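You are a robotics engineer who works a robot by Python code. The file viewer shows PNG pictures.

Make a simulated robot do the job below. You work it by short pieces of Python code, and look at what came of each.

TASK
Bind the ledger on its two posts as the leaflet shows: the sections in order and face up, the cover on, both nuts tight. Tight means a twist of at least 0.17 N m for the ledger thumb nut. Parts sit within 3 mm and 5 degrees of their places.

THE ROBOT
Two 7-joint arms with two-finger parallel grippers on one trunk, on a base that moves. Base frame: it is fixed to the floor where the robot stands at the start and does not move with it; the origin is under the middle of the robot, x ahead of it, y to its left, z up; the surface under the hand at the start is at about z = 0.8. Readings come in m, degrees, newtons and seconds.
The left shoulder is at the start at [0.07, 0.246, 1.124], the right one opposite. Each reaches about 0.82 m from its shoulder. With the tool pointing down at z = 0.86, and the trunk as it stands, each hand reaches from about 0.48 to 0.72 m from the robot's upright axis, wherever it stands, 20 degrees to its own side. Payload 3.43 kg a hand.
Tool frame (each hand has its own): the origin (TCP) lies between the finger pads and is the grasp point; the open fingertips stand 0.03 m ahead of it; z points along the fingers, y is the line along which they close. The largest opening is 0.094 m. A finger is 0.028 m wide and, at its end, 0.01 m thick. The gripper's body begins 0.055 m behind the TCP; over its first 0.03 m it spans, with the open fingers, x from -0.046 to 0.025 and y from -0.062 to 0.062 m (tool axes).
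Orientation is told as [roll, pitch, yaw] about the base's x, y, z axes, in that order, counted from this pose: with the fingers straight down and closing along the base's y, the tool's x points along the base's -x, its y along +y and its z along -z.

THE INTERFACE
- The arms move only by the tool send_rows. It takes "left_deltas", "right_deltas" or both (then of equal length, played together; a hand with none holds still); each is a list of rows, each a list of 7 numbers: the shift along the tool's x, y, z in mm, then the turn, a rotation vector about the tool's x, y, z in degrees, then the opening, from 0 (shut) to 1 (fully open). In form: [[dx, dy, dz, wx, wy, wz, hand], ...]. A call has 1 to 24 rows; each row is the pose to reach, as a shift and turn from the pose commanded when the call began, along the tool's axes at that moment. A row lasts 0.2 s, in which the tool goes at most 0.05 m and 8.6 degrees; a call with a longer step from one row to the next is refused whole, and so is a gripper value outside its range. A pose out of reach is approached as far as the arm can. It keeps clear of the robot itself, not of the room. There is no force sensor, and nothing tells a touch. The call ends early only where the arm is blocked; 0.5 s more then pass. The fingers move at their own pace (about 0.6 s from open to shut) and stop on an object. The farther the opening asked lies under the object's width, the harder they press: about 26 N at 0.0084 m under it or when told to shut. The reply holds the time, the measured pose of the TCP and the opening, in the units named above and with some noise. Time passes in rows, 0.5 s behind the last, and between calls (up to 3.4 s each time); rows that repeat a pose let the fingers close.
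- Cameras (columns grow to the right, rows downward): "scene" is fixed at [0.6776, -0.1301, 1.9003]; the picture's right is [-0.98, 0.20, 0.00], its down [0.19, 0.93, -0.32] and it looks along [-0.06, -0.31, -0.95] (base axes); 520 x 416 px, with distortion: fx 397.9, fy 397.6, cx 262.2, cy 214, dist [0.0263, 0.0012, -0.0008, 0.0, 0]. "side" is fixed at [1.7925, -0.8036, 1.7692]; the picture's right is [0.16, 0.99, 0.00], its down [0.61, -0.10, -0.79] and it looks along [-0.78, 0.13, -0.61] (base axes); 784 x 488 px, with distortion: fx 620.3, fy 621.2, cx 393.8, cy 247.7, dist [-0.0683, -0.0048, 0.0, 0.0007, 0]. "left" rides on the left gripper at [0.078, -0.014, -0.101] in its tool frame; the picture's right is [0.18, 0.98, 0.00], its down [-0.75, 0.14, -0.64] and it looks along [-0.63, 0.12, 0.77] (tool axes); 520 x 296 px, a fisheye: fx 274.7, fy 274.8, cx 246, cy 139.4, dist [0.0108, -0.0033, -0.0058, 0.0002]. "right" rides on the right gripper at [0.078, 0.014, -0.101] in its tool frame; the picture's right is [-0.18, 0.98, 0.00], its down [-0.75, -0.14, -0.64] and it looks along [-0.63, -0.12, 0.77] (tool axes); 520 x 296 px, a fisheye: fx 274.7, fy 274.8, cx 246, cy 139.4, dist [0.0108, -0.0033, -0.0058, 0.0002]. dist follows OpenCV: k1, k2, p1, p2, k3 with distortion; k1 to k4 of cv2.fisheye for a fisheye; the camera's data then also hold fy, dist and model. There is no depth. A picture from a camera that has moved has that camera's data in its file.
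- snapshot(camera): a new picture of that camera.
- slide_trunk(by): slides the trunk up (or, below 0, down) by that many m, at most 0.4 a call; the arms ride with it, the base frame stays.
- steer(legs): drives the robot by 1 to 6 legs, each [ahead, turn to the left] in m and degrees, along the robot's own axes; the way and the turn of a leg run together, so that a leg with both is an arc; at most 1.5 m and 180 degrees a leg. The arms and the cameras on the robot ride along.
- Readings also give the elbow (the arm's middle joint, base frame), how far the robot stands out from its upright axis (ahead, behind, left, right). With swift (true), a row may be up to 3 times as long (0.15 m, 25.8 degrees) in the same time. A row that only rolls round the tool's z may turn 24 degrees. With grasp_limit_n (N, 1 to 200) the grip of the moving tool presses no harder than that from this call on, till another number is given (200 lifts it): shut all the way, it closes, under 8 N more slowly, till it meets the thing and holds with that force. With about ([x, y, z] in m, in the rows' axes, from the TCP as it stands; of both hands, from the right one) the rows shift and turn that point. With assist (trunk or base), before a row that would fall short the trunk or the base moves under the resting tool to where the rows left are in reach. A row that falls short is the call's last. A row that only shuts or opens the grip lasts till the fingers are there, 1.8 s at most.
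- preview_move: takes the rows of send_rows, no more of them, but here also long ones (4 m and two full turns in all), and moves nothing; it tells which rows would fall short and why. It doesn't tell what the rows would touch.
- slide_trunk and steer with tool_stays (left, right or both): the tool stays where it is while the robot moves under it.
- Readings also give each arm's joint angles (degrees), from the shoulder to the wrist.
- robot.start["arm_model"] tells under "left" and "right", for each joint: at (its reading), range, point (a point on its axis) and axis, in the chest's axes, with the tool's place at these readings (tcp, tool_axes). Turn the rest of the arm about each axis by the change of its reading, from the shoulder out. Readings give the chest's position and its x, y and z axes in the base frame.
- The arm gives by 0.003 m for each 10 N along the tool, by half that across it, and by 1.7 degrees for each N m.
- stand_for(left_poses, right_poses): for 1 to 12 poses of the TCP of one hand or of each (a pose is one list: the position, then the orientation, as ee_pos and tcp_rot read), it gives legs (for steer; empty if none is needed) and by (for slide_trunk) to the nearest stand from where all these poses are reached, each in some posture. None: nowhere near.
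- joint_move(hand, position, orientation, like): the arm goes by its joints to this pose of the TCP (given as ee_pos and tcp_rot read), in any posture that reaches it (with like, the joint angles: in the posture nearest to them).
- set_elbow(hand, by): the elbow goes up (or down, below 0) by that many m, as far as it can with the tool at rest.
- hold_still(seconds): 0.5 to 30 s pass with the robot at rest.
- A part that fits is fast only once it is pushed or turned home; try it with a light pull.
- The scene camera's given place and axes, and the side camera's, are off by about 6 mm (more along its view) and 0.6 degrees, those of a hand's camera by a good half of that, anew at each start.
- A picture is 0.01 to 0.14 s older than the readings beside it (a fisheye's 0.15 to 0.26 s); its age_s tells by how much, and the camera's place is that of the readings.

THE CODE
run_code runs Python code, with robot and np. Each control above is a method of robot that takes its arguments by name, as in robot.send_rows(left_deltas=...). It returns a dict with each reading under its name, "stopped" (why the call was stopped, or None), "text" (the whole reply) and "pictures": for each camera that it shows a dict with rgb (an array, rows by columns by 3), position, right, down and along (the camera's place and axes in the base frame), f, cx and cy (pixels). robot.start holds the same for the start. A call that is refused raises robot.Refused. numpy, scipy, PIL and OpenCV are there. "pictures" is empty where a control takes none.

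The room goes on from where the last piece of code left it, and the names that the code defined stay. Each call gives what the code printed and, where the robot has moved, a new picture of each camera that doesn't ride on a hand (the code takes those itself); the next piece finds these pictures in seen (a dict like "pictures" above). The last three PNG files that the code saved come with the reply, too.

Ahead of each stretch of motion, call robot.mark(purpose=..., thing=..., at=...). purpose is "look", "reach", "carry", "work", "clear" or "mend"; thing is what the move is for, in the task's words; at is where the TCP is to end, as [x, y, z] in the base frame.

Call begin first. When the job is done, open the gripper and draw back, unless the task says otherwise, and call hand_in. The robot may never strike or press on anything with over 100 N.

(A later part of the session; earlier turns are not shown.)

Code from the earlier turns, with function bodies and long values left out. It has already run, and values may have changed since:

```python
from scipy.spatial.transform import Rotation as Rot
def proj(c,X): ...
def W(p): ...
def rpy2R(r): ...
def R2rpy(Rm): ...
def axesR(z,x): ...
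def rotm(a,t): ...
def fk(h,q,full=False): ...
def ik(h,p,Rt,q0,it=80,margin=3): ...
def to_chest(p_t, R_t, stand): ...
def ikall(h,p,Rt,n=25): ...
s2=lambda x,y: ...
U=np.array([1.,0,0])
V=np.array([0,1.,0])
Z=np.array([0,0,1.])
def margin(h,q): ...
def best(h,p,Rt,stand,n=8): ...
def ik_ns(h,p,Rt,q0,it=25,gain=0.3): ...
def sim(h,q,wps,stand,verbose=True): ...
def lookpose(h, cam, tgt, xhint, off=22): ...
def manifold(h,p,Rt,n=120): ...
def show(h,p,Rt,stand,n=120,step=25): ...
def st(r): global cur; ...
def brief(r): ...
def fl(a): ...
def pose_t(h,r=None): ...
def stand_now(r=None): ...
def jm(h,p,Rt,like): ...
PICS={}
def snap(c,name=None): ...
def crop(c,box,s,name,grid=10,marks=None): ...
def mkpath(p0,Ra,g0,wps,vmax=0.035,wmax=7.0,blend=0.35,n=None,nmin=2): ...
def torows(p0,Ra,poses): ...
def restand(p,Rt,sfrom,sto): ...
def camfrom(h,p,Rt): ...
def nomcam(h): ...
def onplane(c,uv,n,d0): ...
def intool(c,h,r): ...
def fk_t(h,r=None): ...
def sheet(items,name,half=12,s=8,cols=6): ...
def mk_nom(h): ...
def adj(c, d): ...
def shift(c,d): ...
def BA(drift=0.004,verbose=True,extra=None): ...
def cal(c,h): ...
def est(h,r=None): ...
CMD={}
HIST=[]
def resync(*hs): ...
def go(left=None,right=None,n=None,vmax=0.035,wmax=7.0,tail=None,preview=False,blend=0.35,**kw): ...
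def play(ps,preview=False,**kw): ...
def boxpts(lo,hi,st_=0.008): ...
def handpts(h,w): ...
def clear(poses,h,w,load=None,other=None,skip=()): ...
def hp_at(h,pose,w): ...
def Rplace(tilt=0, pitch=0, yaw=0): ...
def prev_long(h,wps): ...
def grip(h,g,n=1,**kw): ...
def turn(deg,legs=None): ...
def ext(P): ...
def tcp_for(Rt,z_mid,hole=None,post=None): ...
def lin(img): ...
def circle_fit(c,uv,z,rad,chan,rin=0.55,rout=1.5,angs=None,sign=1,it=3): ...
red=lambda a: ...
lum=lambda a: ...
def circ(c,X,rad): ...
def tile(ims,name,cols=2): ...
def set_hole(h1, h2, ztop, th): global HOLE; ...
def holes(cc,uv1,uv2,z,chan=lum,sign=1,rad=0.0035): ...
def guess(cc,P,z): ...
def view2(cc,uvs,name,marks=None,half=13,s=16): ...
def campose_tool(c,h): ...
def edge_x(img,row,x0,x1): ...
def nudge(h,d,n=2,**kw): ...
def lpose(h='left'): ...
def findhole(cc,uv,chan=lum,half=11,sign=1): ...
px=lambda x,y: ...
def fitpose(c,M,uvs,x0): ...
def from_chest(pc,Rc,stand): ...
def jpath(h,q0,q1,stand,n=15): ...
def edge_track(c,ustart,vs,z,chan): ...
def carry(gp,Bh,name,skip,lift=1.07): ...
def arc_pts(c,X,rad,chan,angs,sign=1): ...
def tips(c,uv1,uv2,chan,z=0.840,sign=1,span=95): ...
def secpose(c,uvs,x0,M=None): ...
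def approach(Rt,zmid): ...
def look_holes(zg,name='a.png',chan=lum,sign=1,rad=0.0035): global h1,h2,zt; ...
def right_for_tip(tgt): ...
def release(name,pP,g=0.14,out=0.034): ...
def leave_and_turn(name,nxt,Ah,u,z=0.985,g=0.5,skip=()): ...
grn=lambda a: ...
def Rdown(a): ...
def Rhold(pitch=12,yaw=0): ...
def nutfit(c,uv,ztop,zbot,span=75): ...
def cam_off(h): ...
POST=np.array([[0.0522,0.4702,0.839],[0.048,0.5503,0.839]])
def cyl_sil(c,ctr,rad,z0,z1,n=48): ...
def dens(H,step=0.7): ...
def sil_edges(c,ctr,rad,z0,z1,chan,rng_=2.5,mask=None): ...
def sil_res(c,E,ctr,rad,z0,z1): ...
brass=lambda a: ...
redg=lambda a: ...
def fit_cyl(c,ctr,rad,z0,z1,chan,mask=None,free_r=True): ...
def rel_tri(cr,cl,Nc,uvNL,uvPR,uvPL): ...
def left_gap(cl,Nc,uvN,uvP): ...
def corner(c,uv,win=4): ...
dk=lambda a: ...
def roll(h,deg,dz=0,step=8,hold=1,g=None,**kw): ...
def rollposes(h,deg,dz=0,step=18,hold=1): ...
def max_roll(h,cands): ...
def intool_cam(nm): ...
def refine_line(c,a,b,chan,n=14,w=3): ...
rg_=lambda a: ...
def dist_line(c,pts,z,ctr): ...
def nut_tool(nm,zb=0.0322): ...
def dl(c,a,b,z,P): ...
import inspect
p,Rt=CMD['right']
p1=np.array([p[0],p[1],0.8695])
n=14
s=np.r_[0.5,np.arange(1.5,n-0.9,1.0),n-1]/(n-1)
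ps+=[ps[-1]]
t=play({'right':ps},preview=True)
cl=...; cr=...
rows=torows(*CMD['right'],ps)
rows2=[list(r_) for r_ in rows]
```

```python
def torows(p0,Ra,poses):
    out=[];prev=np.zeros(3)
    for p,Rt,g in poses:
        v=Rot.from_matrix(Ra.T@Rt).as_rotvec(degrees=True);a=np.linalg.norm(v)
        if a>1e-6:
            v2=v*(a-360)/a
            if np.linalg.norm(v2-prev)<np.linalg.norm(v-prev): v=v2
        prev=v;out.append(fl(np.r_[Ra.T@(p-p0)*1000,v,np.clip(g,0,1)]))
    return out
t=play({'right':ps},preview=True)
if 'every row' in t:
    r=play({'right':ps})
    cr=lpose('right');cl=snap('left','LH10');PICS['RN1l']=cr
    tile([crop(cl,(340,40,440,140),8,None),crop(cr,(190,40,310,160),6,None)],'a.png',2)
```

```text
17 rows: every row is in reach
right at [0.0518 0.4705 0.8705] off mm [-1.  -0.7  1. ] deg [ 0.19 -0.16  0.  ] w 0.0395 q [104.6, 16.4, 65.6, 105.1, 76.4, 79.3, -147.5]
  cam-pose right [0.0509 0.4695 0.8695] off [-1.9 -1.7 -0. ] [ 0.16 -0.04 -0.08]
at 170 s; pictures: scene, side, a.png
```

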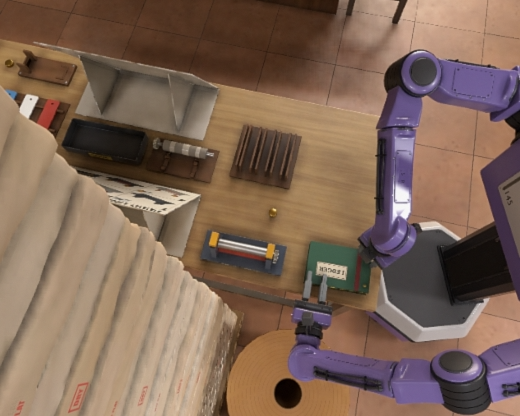

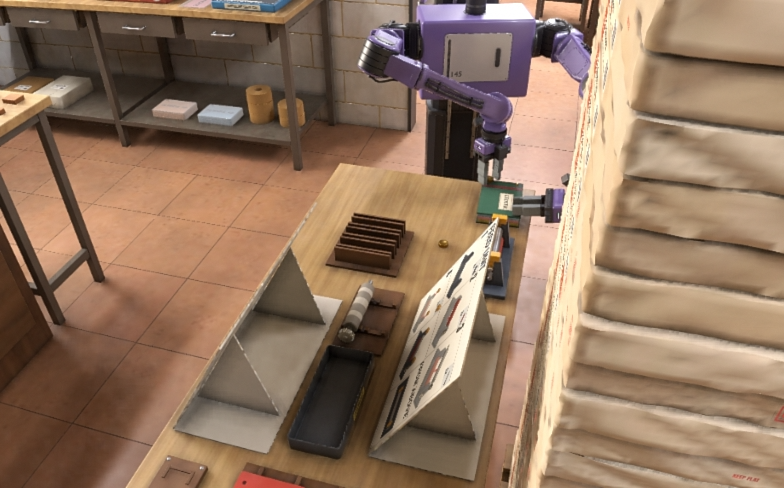

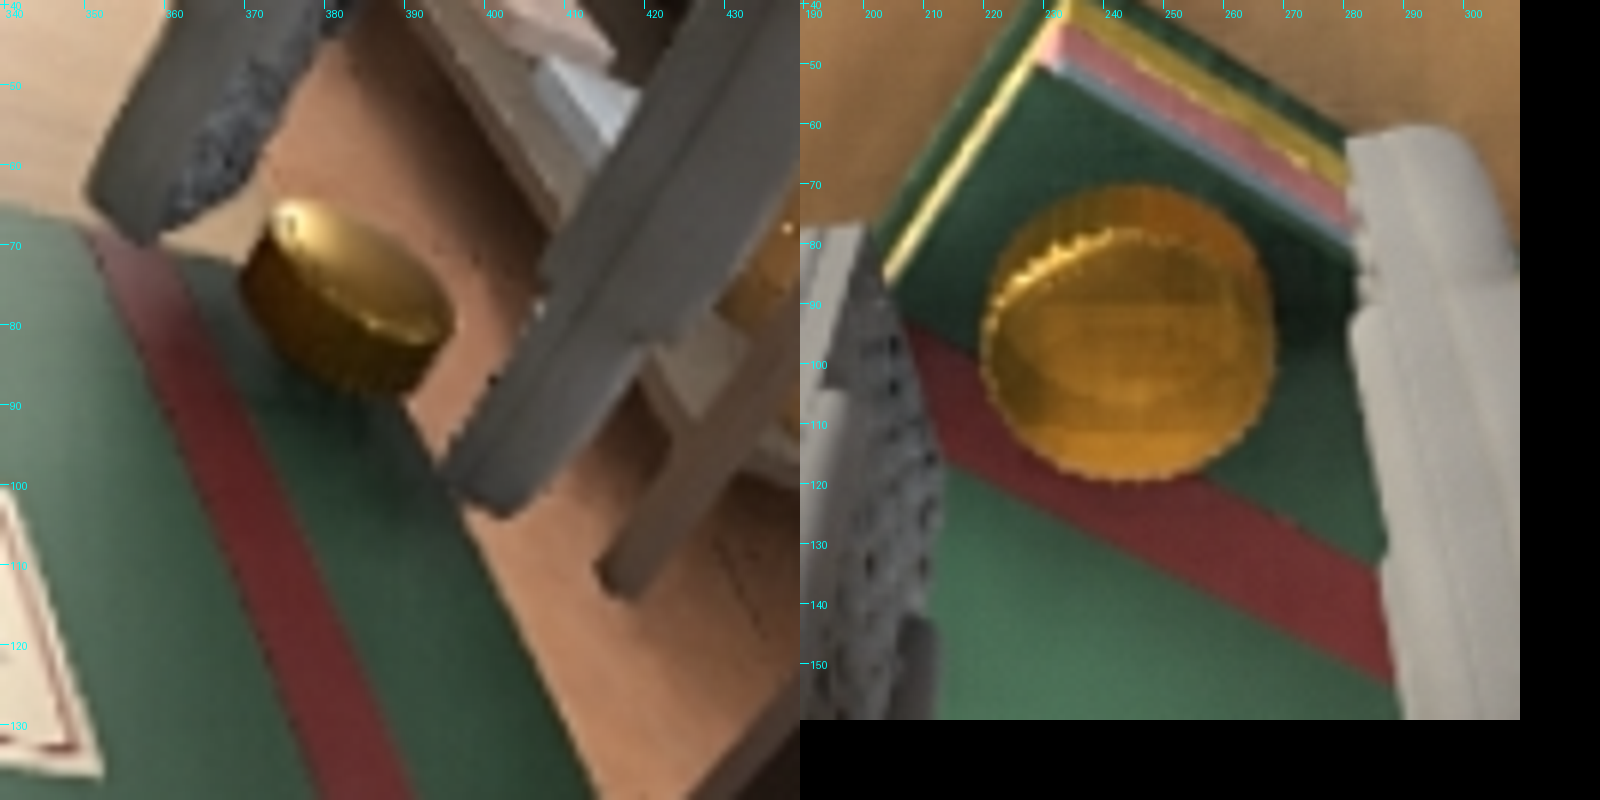

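```python
p,Rt=CMD['right'];p1=np.array([p[0],p[1],0.8678])
robot.mark(purpose="work",thing="near thumb nut (screw down)",at=fl(W(p1)))
r=play({'right':[(p1,Rt,0.42),(p1,Rt,0),(p1,Rt,0)]})
c0=lpose('right');PICS['RN1m']=c0;PICS['LH11']=snap('left')
r=play({'right':rollposes('right',180,dz=-0.001)})
c1=lpose('right');PICS['RN1n']=c1;PICS['LH12']=snap('left')
tile([crop(PICS['LH11'],(350,50,420,110),10,None),crop(PICS['LH12'],(350,50,420,110),10,None),crop(c0,(210,62,280,126),10,None),crop(c1,(210,62,280,126),10,None)],'a.png',2)
```

```text
right at [0.0523 0.4706 0.8696] off mm [-0.5 -0.6  1.8] deg [ 0.17 -0.19 -0.09] w 0.0241 q [104.4, 16.3, 65.5, 104.9, 76.3, 79.3, -147.5]
  cam-pose right [0.0527 0.4697 0.8692] off [-0.1 -1.5  1.4] [ 0.11 -0.26 -0.08]
right at [0.0505 0.4704 0.8684] off mm [-2.3 -0.8  1.6] deg [-0.36  0.29 -0.21] w 0.0241 q [90.4, 20.2, 78.5, 104.3, 59.4, 94.8, 27.0]
  cam-pose right [0.0517 0.4689 0.869 ] off [-1.1 -2.3  2.2] [-0.28  0.18 -0.16]
at 173 s; pictures: scene, side, a.png
```

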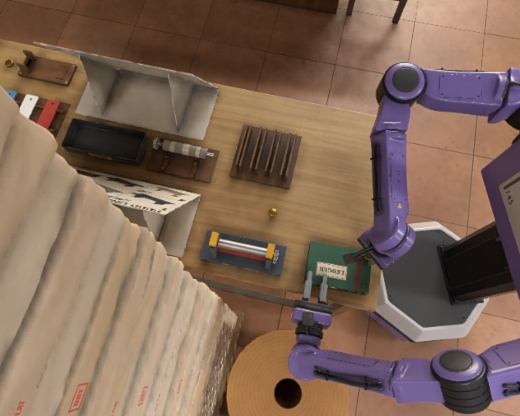

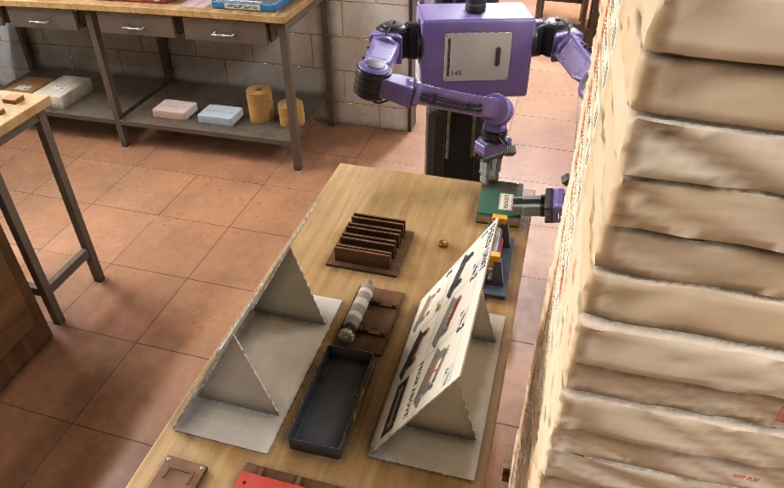

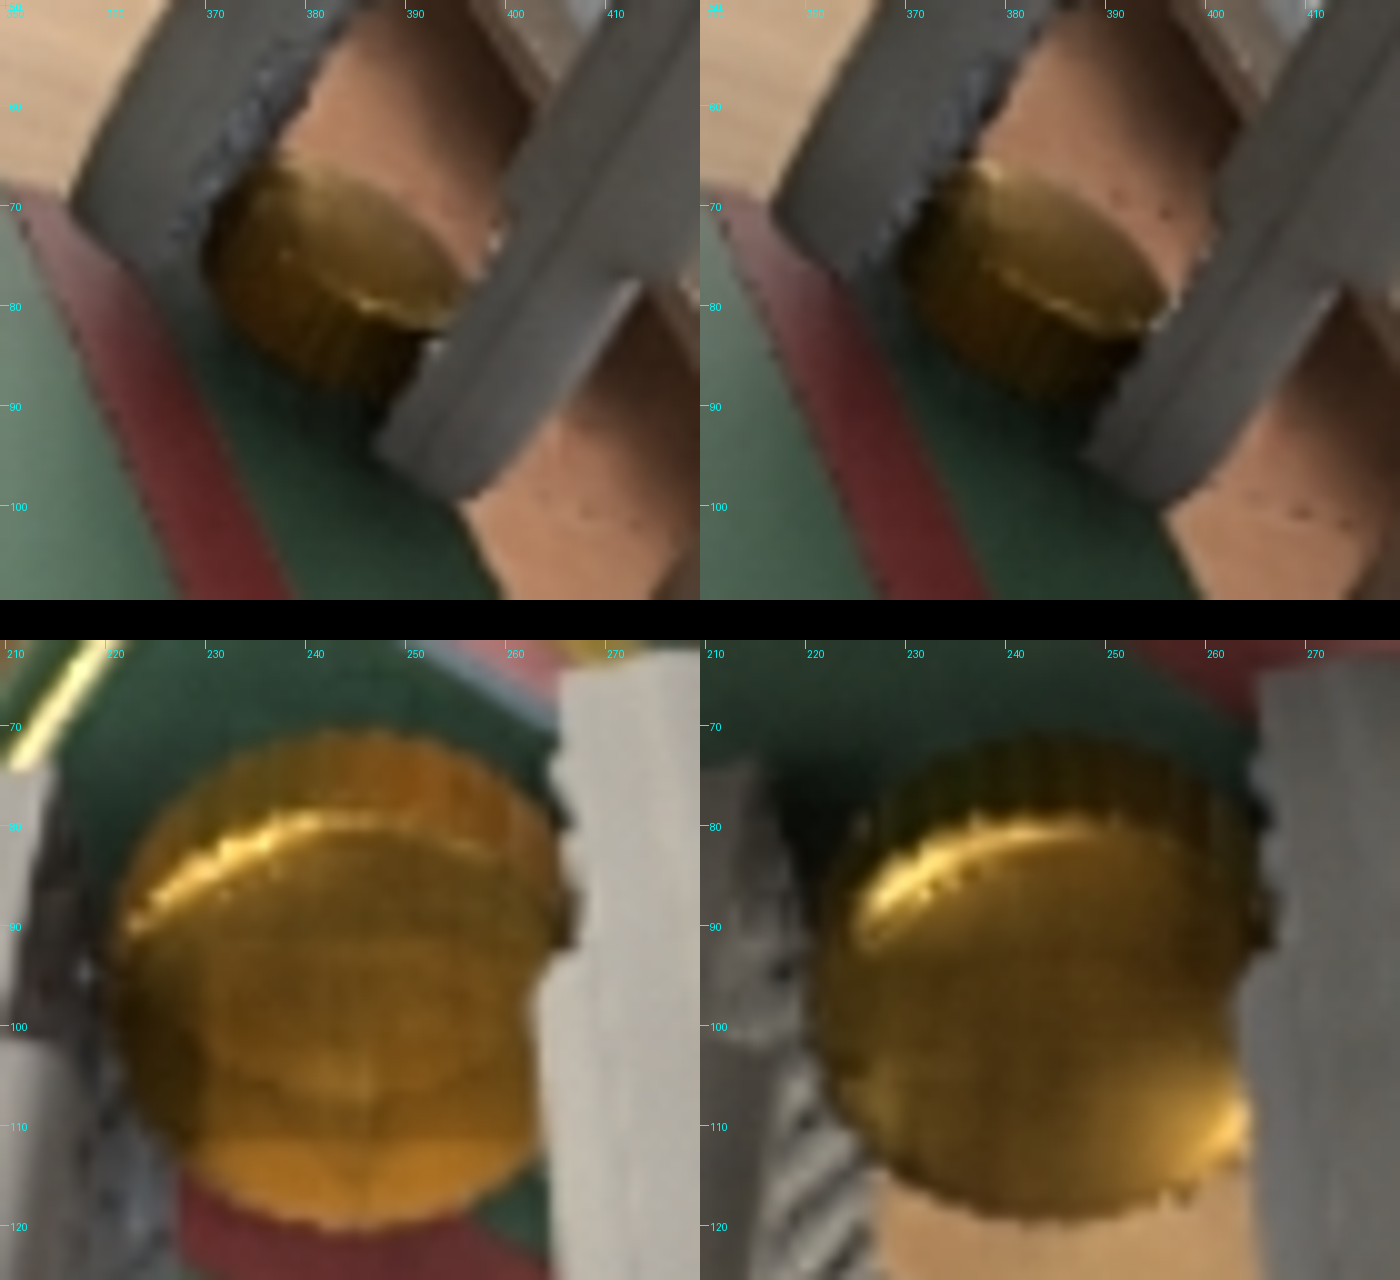

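```python
from scipy.ndimage import map_coordinates
def edge_along(c,p0,d,L=4,chan=None,wid=3):
    a=c['rgb'].astype(float);g=chan(a) if chan else a.mean(2)
    d=np.array(d,float);d/=np.linalg.norm(d);n=np.array([-d[1],d[0]])
    s=np.linspace(-L,L,8*L*2+1);v=0
    for w in np.linspace(-wid,wid,7):
        P=np.array(p0)+s[:,None]*d+w*n;v=v+map_coordinates(g,[P[:,1],P[:,0]],order=3)
    dv=np.abs(np.gradient(v));k=np.argmax(dv);w=np.clip(dv-0.5*dv[k],0,None);w[np.abs(s-s[k])>1.8]=0
    return (s*w).sum()/w.sum()
B=lambda a:a[...,2]
RG=lambda a:(a[...,0]-a[...,1])/(a.sum(2)+10)
Rr=lambda a:a[...,0]
cl=PICS['LH12'];cc=cal(cl,'left')
N0=np.r_[POST[0][:2],0.845]
print('px per mm z,u,v',[(proj(cc,W(N0+d*0.001))-proj(cc,W(N0))).round(3) for d in (Z,U,V)])
for k in ['LH5','LH6','LH7','LH8','LH9','l_pull2','LH10','LH11','LH12']:
    c=PICS[k]
    print(k,'nut top',round(edge_along(c,(388,70),(-0.5,0.86),5,B,1.5),2),'stripe L',round(edge_along(c,(366,105),(1,-0.4),4,RG),2),'stripe R',round(edge_along(c,(377,105),(1,-0.4),4,RG),2),'spine',round(edge_along(c,(402,112),(1,-0.5),4,Rr),2),'far edge',round(edge_along(c,(340,65),(-0.25,1),4,Rr),2),'label',round(edge_along(c,(330,98),(-0.2,1),4,Rr),2))
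tile([crop(PICS[k],(350,50,420,110),7,None) for k in ['LH5','LH6','LH7','LH8','LH9','LH10','LH11','LH12']],'a.png',4)
```

```text
px per mm z,u,v [array([[ 0.499, -0.836]]), array([[-0.88 , -0.282]]), array([[0.325, 0.65 ]])]
LH5 nut top -2.04 stripe L 1.1 stripe R 0.86 spine 0.2 far edge -0.23 label 0.79
LH6 nut top 0.6 stripe L 0.73 stripe R 0.63 spine 0.02 far edge 0.31 label 1.8
LH7 nut top -0.86 stripe L 0.07 stripe R -0.04 spine -0.44 far edge 0.48 label 1.99
LH8 nut top -2.25 stripe L 0.02 stripe R -0.11 spine -0.53 far edge 0.04 label 0.95
LH9 nut top -1.85 stripe L 0.64 stripe R 0.4 spine 0.01 far edge -0.69 label 0.54
l_pull2 nut top -1.86 stripe L 0.59 stripe R 0.39 spine 0.01 far edge -0.69 label 0.53
LH10 nut top -0.96 stripe L 0.06 stripe R -0.11 spine -0.56 far edge -0.08 label 0.87
LH11 nut top -0.97 stripe L 0.1 stripe R -0.05 spine -0.56 far edge 0.02 label 0.87
LH12 nut top -0.31 stripe L -0.19 stripe R -0.31 spine -0.63 far edge 0.19 label 1.46
at 173 s; pictures: a.png
```

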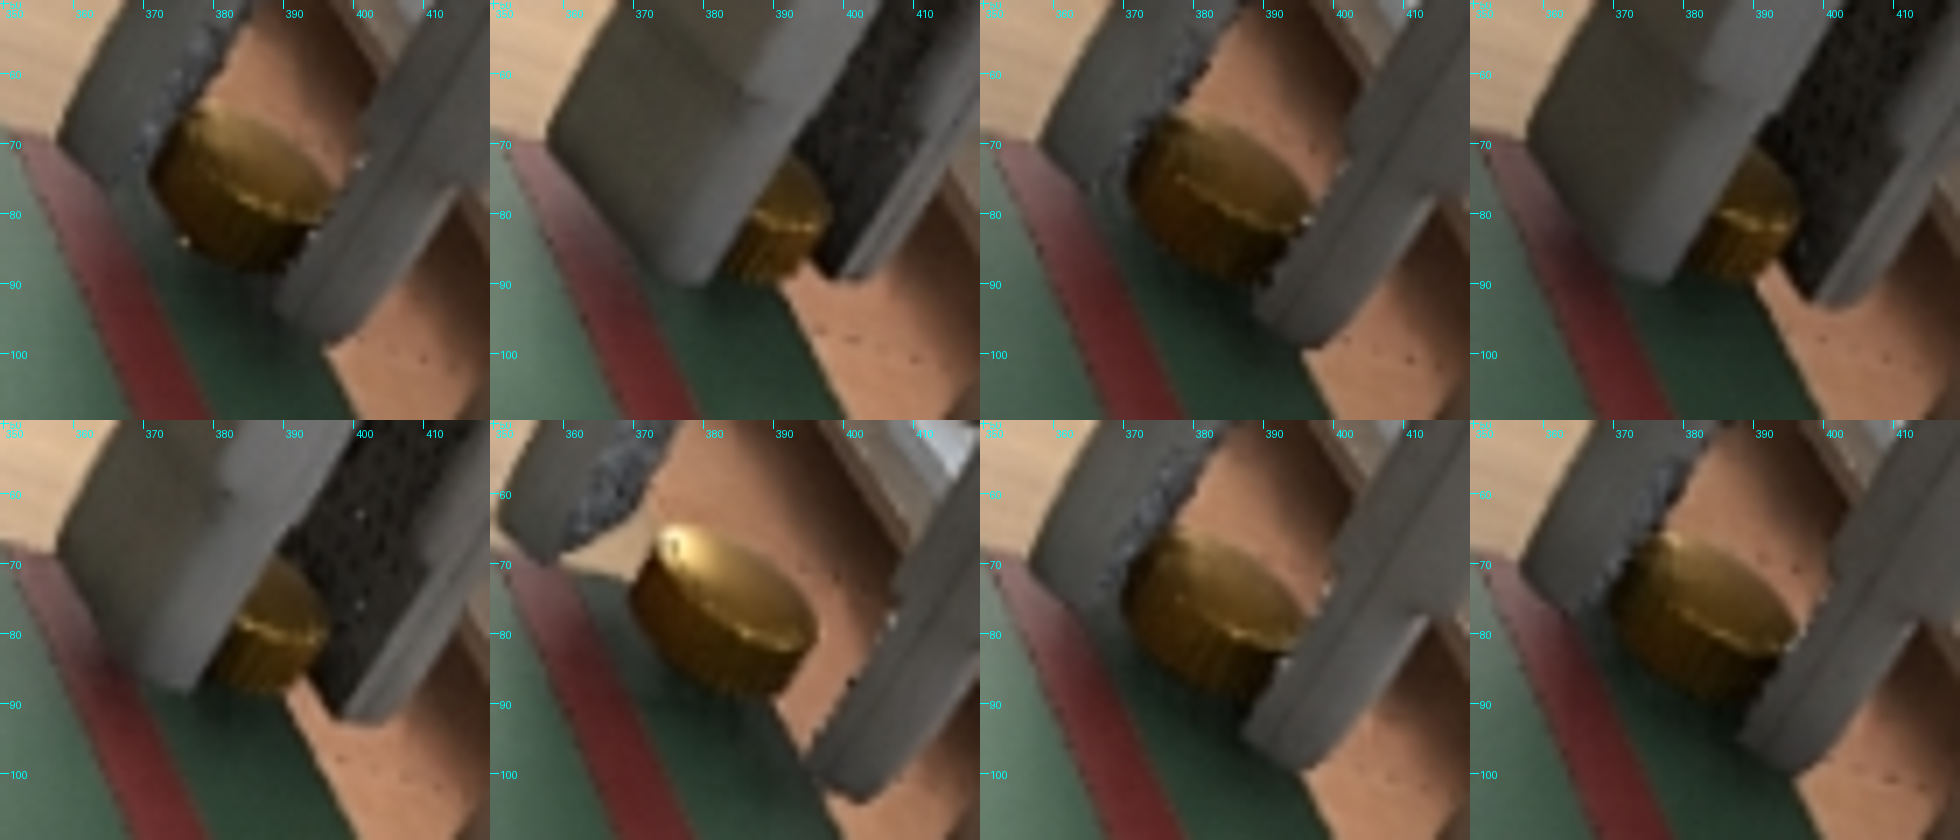

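```python
def lag(h='right'):
    c=snap(h);p,Rt=campose_tool(c,h);p2,R2=est(h)
    a=Rot.from_matrix(Rt@CMD[h][1].T).as_rotvec(degrees=True)[2];b=Rot.from_matrix(R2@CMD[h][1].T).as_rotvec(degrees=True)[2]
    return c,a,b
r=play({'right':rollposes('right',130,dz=-0.0003)})
c1,a,b=lag();print('lag',a,b);PICS['RN1o']=c1;PICS['LH13']=snap('left')
tile([crop(PICS['LH8'],(350,50,420,110),10,None),crop(PICS['LH13'],(350,50,420,110),10,None),crop(PICS['RN1j'],(210,62,280,126),10,None),crop(c1,(210,62,280,126),10,None)],'a.png',2)
for h in HIST[-9:]: print(h['time'] if 'time' in h else '',h['right_joint angles'],h.get('right_tcp_rot'))
```

```text
right at [0.0516 0.4704 0.8687] off mm [-1.2 -0.8  2.2] deg [0.02 0.02 0.02] w 0.0241 q [74.9, 21.3, 93.6, 104.5, 39.6, 111.7, 147.2]
lag 0.04407757984061342 0.021889995117747637
 [104.6, 16.4, 66.0, 104.7, 76.8, 80.0, -148.3] [0.2, 0.0, 23.2]
 [97.7, 19.1, 73.0, 105.1, 67.7, 88.5, -30.7] [-0.2, -0.1, -96.6]
 [90.7, 20.4, 78.8, 104.8, 59.4, 94.9, 26.8] [-0.1, 0.0, -156.5]
 [76.1, 21.4, 93.0, 104.9, 40.8, 110.9, 147.7] [-0.1, -0.2, 73.6]
 [76.4, 21.4, 93.0, 104.7, 41.1, 111.4, 147.5] [0.1, 0.1, 73.4]
 [104.6, 16.4, 65.6, 105.1, 76.4, 79.3, -147.5] [0.0, -0.2, 23.2]
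 [104.4, 16.3, 65.5, 104.9, 76.3, 79.3, -147.5] [0.0, -0.3, 23.1]
 [90.4, 20.2, 78.5, 104.3, 59.4, 94.8, 27.0] [0.0, -0.5, -157.0]
 [74.9, 21.3, 93.6, 104.5, 39.6, 111.7, 147.2] [0.0, 0.0, 73.2]
at 176 s; pictures: scene, side, a.png
```

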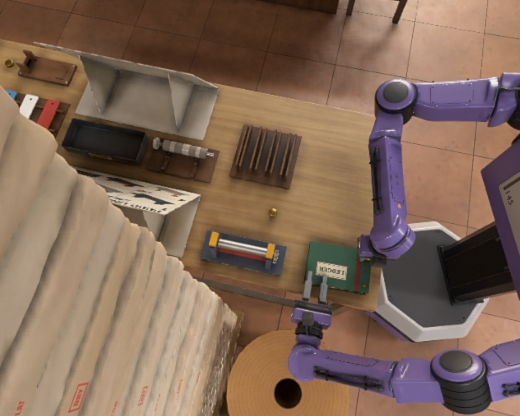

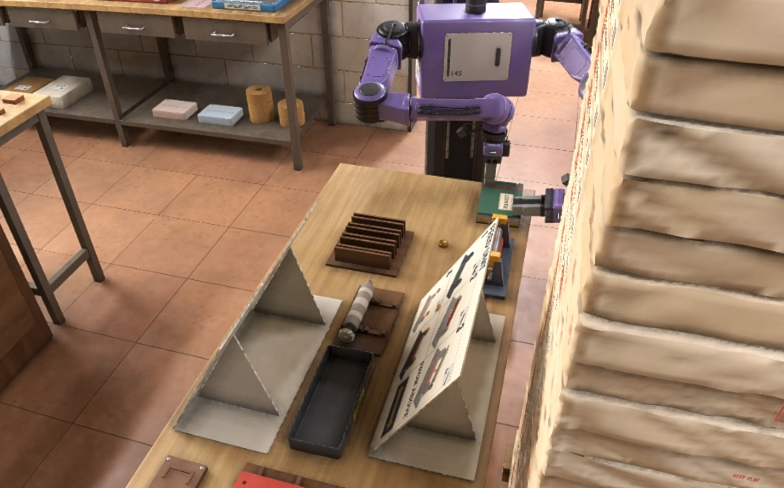

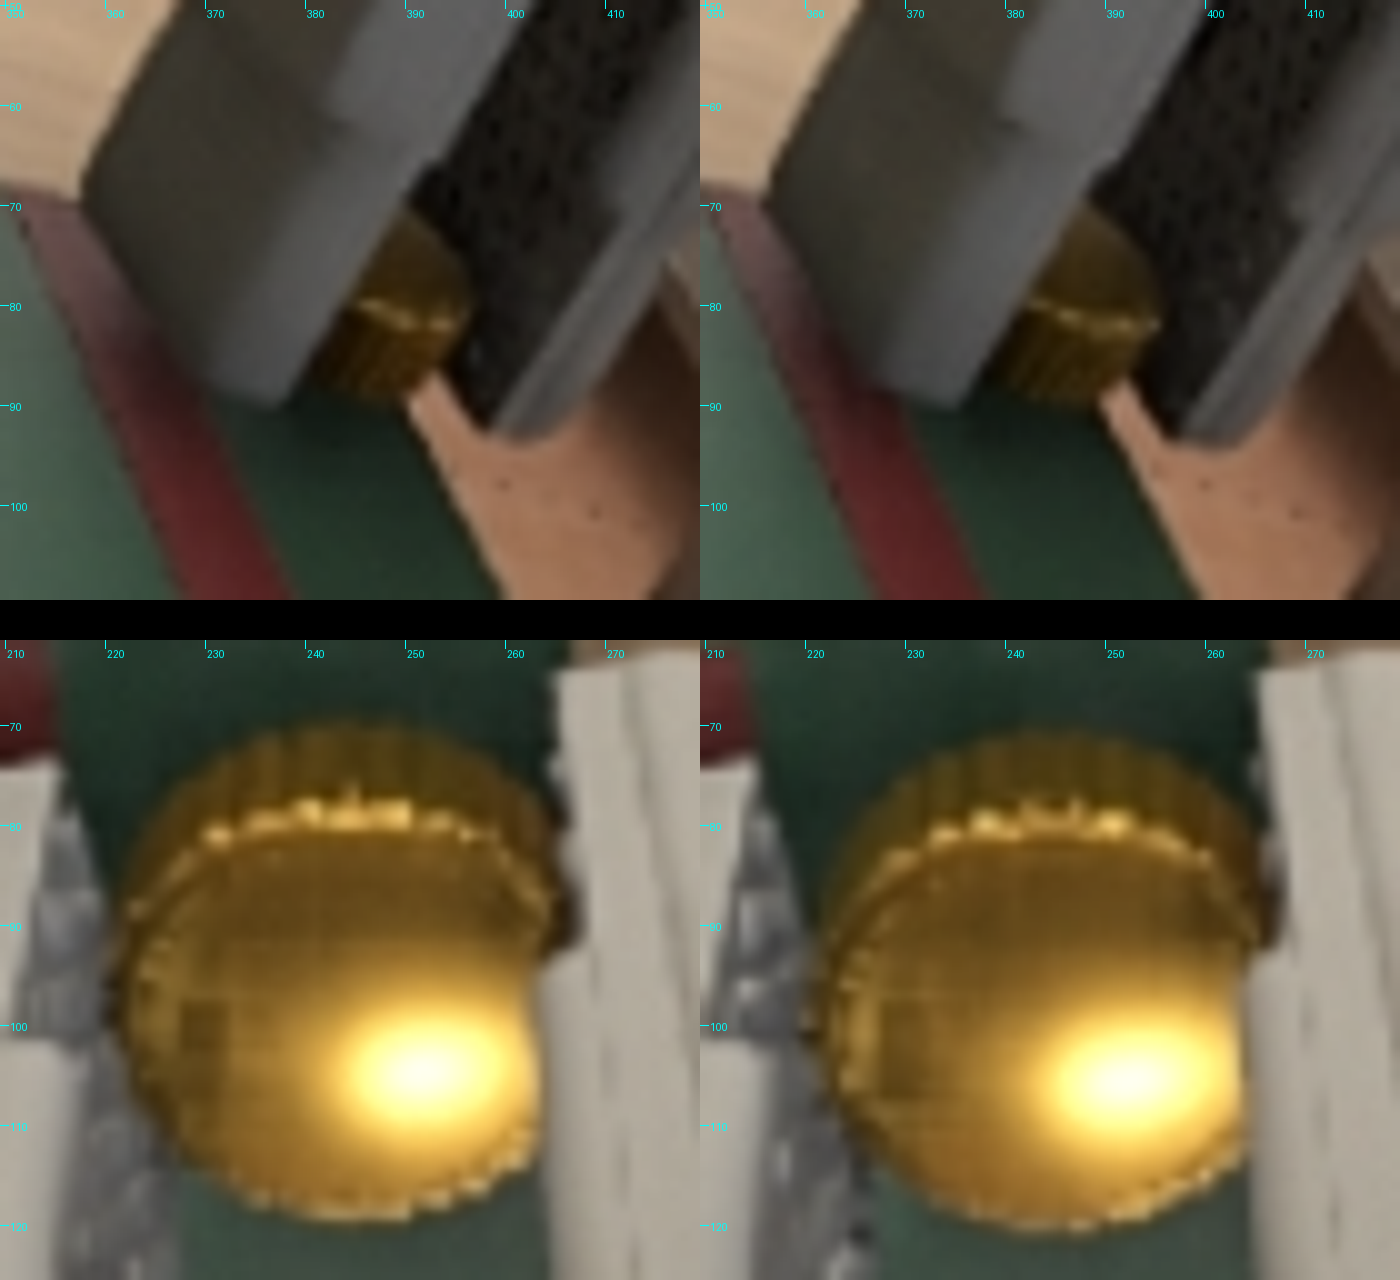

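```python
def rewind(deg=310,z=None,thing='near thumb nut',close=True):
    p,Rt=CMD['right'];p1=p.copy()
    if z is not None: p1[2]=z
    robot.mark(purpose="reach",thing=thing+" (wind wrist back for a new grip)",at=fl(W(p1)))
    n=int(np.ceil(deg/23.9))+1
    s=np.r_[0.5,np.arange(1.5,n-0.9,1.0),n-1]/(n-1)
    ps=[(p,Rt,0.42)]+[(p+(p1-p)*x,Rt@Rot.from_euler('z',-deg*x,degrees=True).as_matrix(),0.42) for x in s]
    ps+=[ps[-1]]
    if close: ps+=[(ps[-1][0],ps[-1][1],0)]
    t=robot.preview_move(right_deltas=torows(*CMD['right'],ps))['text'];assert 'every row' in t,t
    return play({'right':ps})
def nutrel(c):
    return dict(top=round(edge_along(c,(388,71),(-0.5,0.86),5,B,1.5)+0.86,2),stripe=round(edge_along(c,(366,105),(1,-0.4),4,RG),2),far=round(edge_along(c,(340,65),(-0.25,1),4,Rr),2),label=round(edge_along(c,(330,98),(-0.2,1),4,Rr),2))
print(nutrel(PICS['LH11']),nutrel(PICS['LH12']))
r=rewind(310,0.8668)
c0,a,b=lag();print('lag',a,b);PICS['RN1p']=c0;PICS['LH14']=snap('left');print(nutrel(PICS['LH14']))
robot.mark(purpose="work",thing="near thumb nut (screw down)",at=fl(W(CMD['right'][0])))
r=play({'right':rollposes('right',180,dz=-0.0006,step=22.5)})
c1,a,b=lag();print('lag',a,b);PICS['RN1q']=c1;PICS['LH15']=snap('left');print(nutrel(PICS['LH15']))
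tile([crop(PICS['LH14'],(350,50,420,110),10,None),crop(PICS['LH15'],(350,50,420,110),10,None),crop(c0,(210,62,280,126),10,None),crop(c1,(210,62,280,126),10,None)],'a.png',2)
```

```text
{'top': np.float64(-0.92), 'stripe': np.float64(0.1), 'far': np.float64(0.02), 'label': np.float64(0.87)} {'top': np.float64(-0.26), 'stripe': np.float64(-0.19), 'far': np.float64(0.19), 'label': np.float64(1.46)}
right at [0.0518 0.4715 0.8681] off mm [-1.   0.3  1.3] deg [ 0.16 -0.11  0.04] w 0.0239 q [105.0, 15.8, 64.6, 104.7, 77.4, 78.1, -147.3]
lag -0.05588569000258073 0.037669183510074616
{'top': np.float64(0.28), 'stripe': np.float64(0.0), 'far': np.float64(0.46), 'label': np.float64(1.8)}
right at [0.0516 0.4707 0.8668] off mm [-1.2 -0.5  0.6] deg [-0.14  0.11  0.12] w 0.0239 q [91.6, 20.1, 77.4, 104.5, 60.7, 93.3, 27.4]
lag 0.1637713119381955 0.11870501293159792
{'top': np.float64(0.75), 'stripe': np.float64(-0.05), 'far': np.float64(0.53), 'label': np.float64(1.98)}
at 182 s; pictures: scene, side, a.png
```

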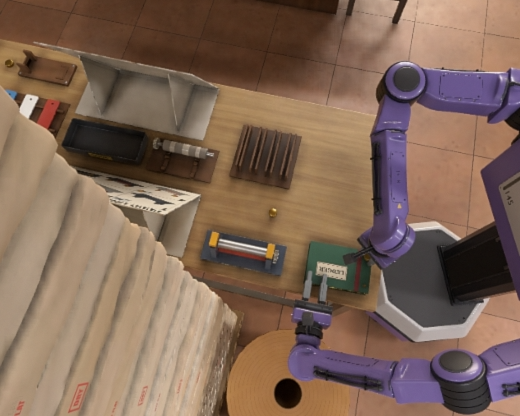

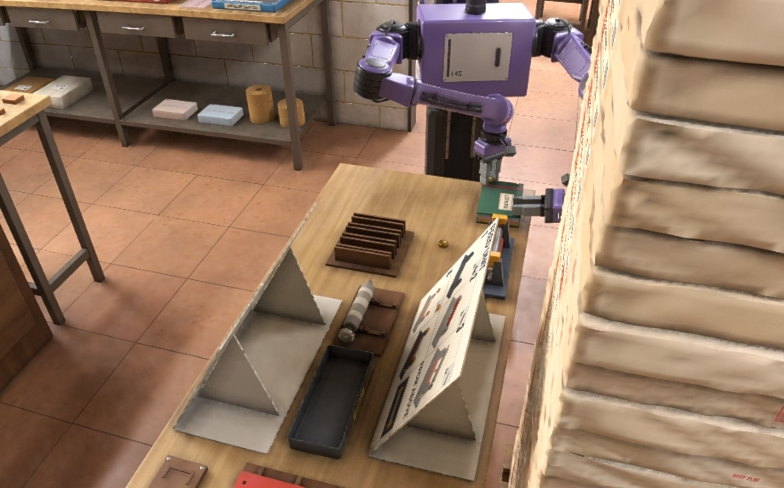

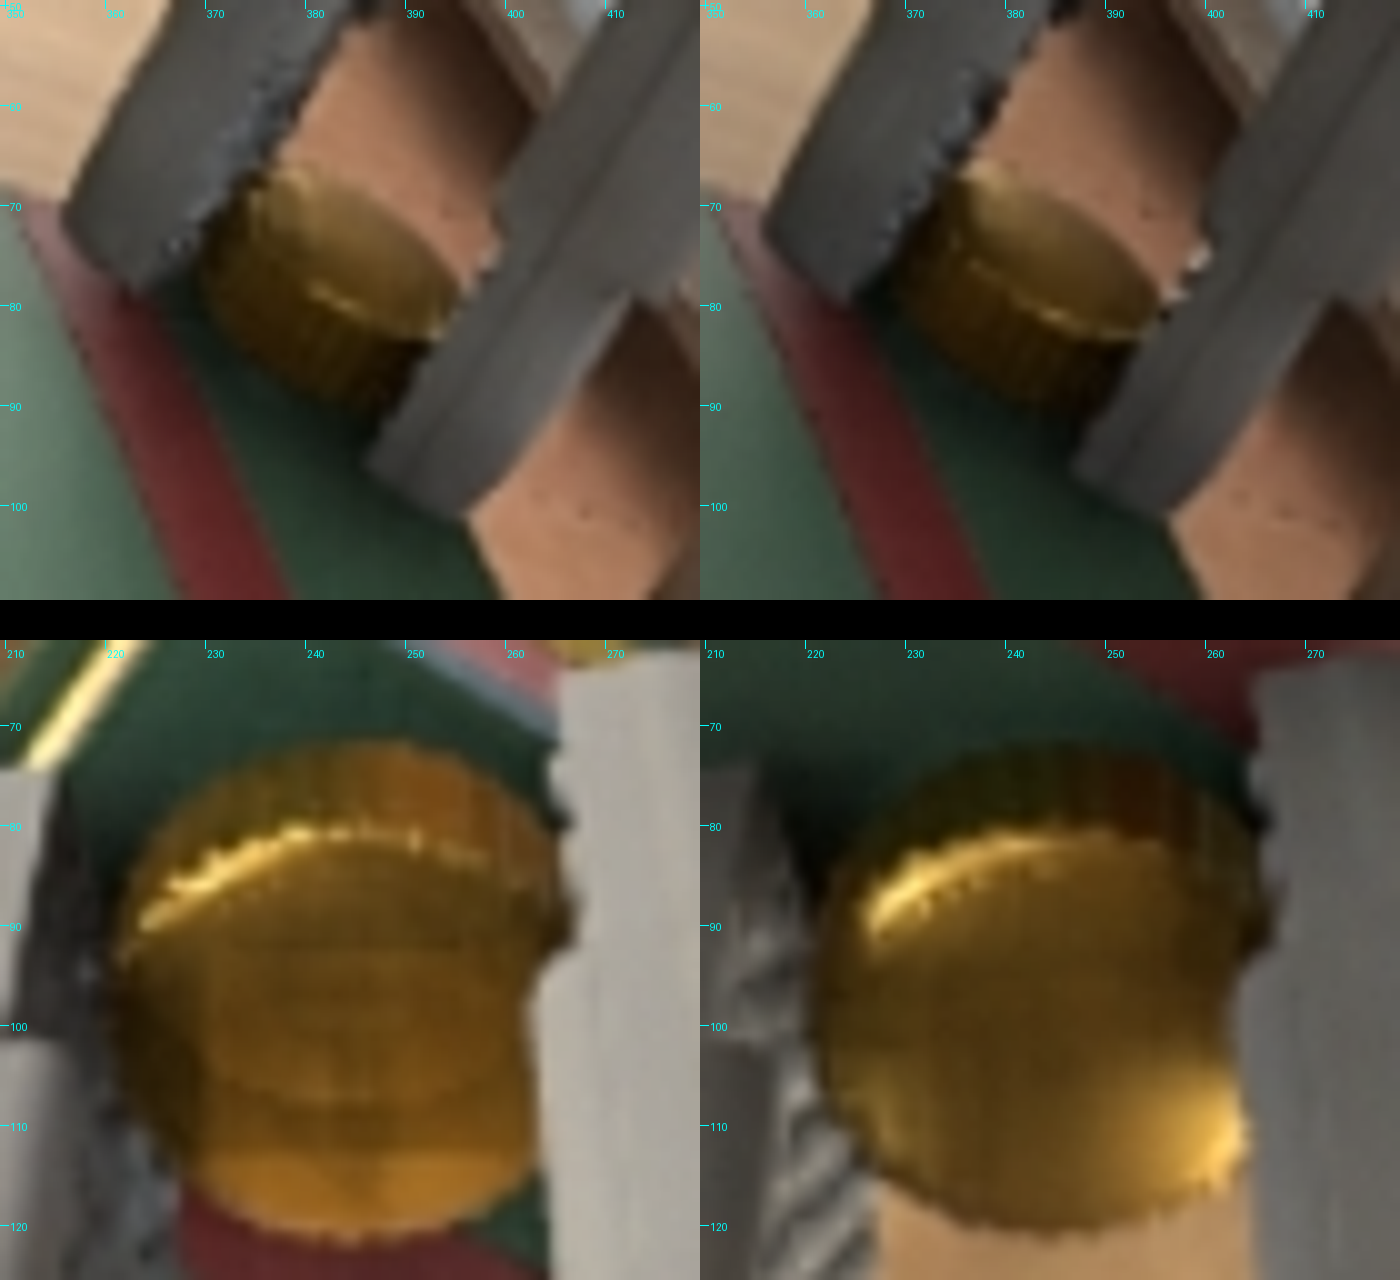

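```python
r=play({'right':rollposes('right',130,dz=-0.0004,step=22.5)})
c1,a,b=lag();print('lag',a,b);PICS['RN1r']=c1;PICS['LH16']=snap('left');print(nutrel(PICS['LH16']))
tile([crop(PICS['LH13'],(350,50,420,110),10,None),crop(PICS['LH16'],(350,50,420,110),10,None),crop(PICS['RN1o'],(190,40,300,126),6,None),crop(c1,(190,40,300,126),6,None)],'a.png',2)
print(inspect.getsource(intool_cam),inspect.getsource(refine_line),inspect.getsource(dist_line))
```

```text
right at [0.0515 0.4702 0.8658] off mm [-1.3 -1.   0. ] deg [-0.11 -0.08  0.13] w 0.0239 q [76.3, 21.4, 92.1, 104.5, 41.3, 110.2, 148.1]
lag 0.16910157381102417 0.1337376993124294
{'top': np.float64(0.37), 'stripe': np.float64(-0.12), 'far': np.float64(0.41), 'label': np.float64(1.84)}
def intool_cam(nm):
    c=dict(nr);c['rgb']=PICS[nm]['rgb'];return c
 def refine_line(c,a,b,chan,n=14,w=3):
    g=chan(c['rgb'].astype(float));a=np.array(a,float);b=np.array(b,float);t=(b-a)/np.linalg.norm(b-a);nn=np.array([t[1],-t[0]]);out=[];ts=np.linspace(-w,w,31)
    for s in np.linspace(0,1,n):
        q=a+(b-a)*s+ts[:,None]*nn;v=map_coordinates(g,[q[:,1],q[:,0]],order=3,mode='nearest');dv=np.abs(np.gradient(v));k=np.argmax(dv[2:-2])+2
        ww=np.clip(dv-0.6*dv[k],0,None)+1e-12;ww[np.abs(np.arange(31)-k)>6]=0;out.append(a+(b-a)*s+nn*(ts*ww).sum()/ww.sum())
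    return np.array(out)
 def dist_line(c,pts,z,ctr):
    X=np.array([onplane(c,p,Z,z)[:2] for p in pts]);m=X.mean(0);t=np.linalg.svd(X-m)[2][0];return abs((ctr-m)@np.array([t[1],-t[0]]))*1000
at 184 s; pictures: scene, side, a.png
```

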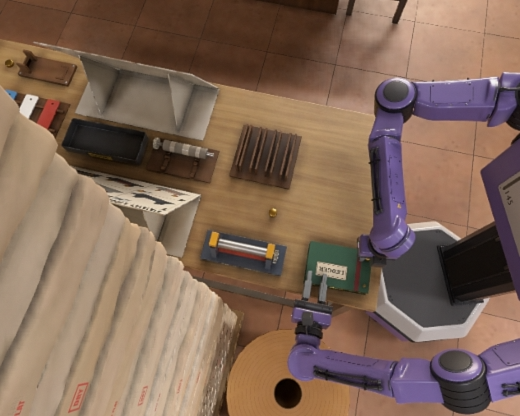

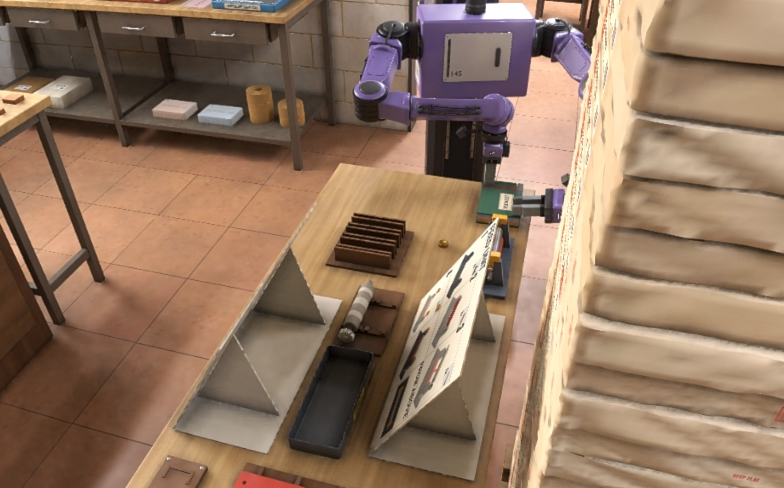

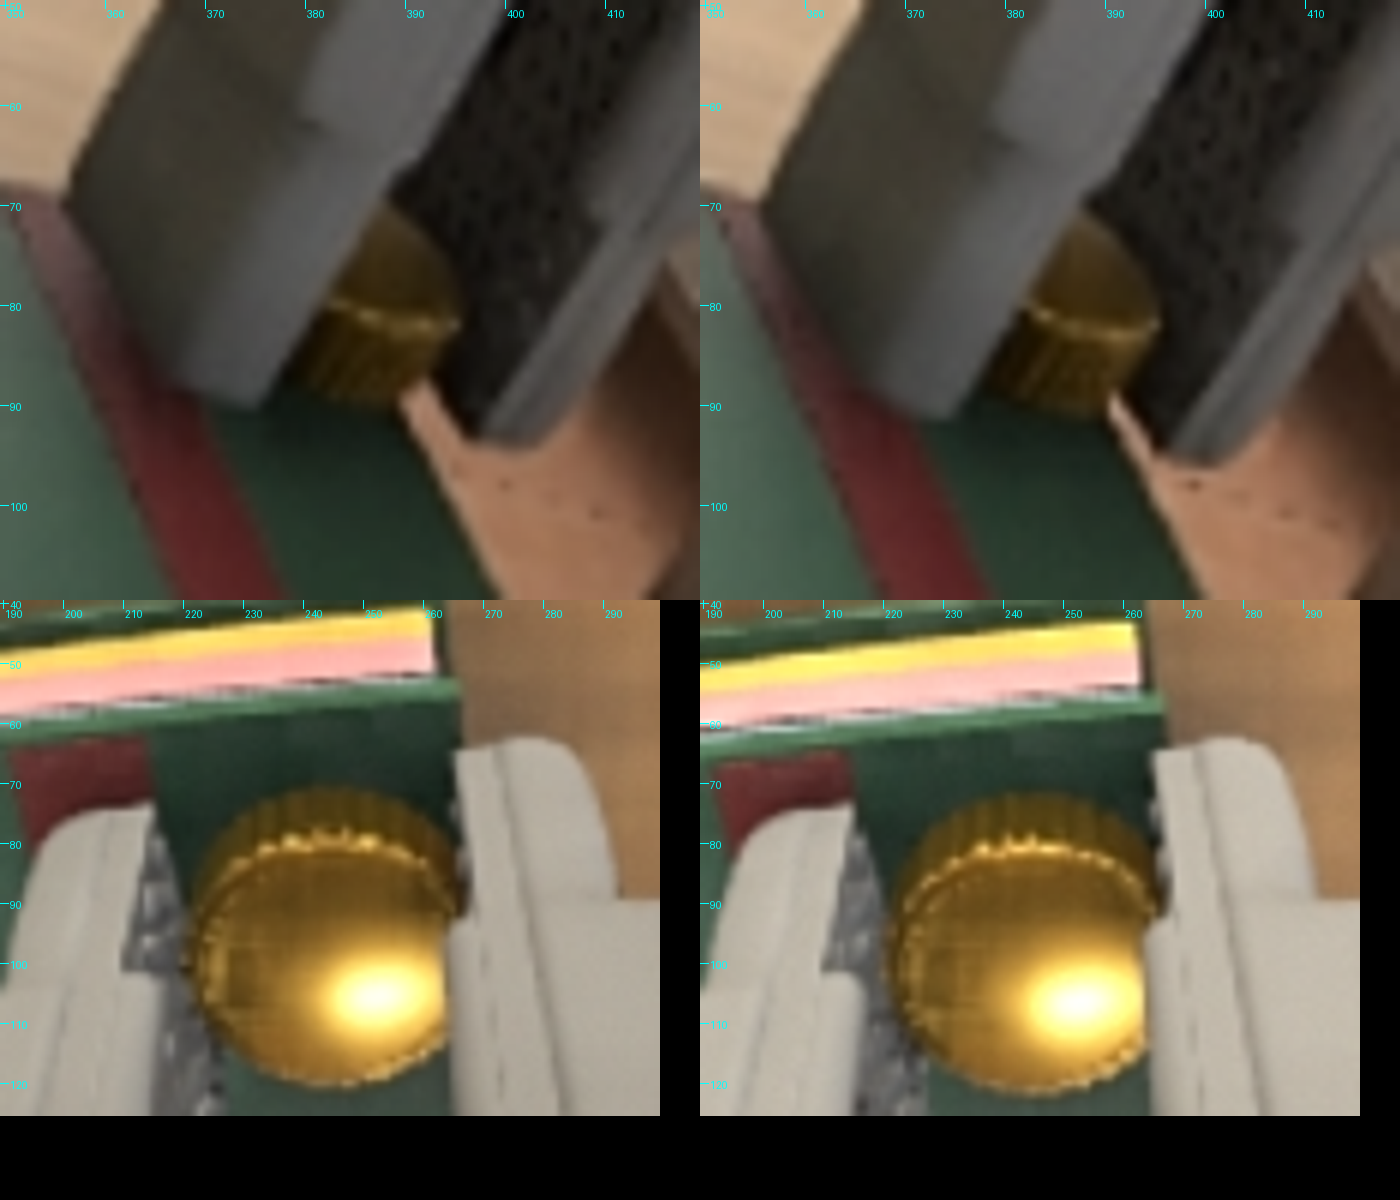

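```python
r=rewind(310,0.8660)
c0,a,b=lag();print('lag',a,b);PICS['RN1s']=c0;PICS['LH17']=snap('left');print(nutrel(PICS['LH17']))
robot.mark(purpose="work",thing="near thumb nut (screw down)",at=fl(W(CMD['right'][0])))
r=play({'right':rollposes('right',180,dz=-0.0006,step=22.5)})
c1,a,b=lag();print('lag',a,b);PICS['RN1t']=c1;PICS['LH18']=snap('left');print(nutrel(PICS['LH18']))
tile([crop(PICS['LH17'],(350,50,420,110),10,None),crop(PICS['LH18'],(350,50,420,110),10,None),crop(c0,(210,62,280,126),10,None),crop(c1,(210,62,280,126),10,None)],'a.png',2)
```

```text
right at [0.051  0.4712 0.8664] off mm [-1.8  0.   0.4] deg [-0.06 -0.2  -0.01] w 0.0237 q [105.5, 15.6, 64.5, 104.7, 77.8, 78.3, -147.4]
lag 0.05181399384013294 -0.009290927900722612
{'top': np.float64(0.92), 'stripe': np.float64(0.56), 'far': np.float64(0.49), 'label': np.float64(1.96)}
right at [0.0521 0.4708 0.866 ] off mm [-0.7 -0.4  0.6] deg [-0.09  0.21  0.21] w 0.0237 q [94.2, 19.7, 75.3, 104.6, 63.9, 90.9, 28.3]
lag 0.26067279007018457 0.205924593790109
{'top': np.float64(1.31), 'stripe': np.float64(0.3), 'far': np.float64(0.46), 'label': np.float64(1.83)}
at 191 s; pictures: scene, side, a.png
```

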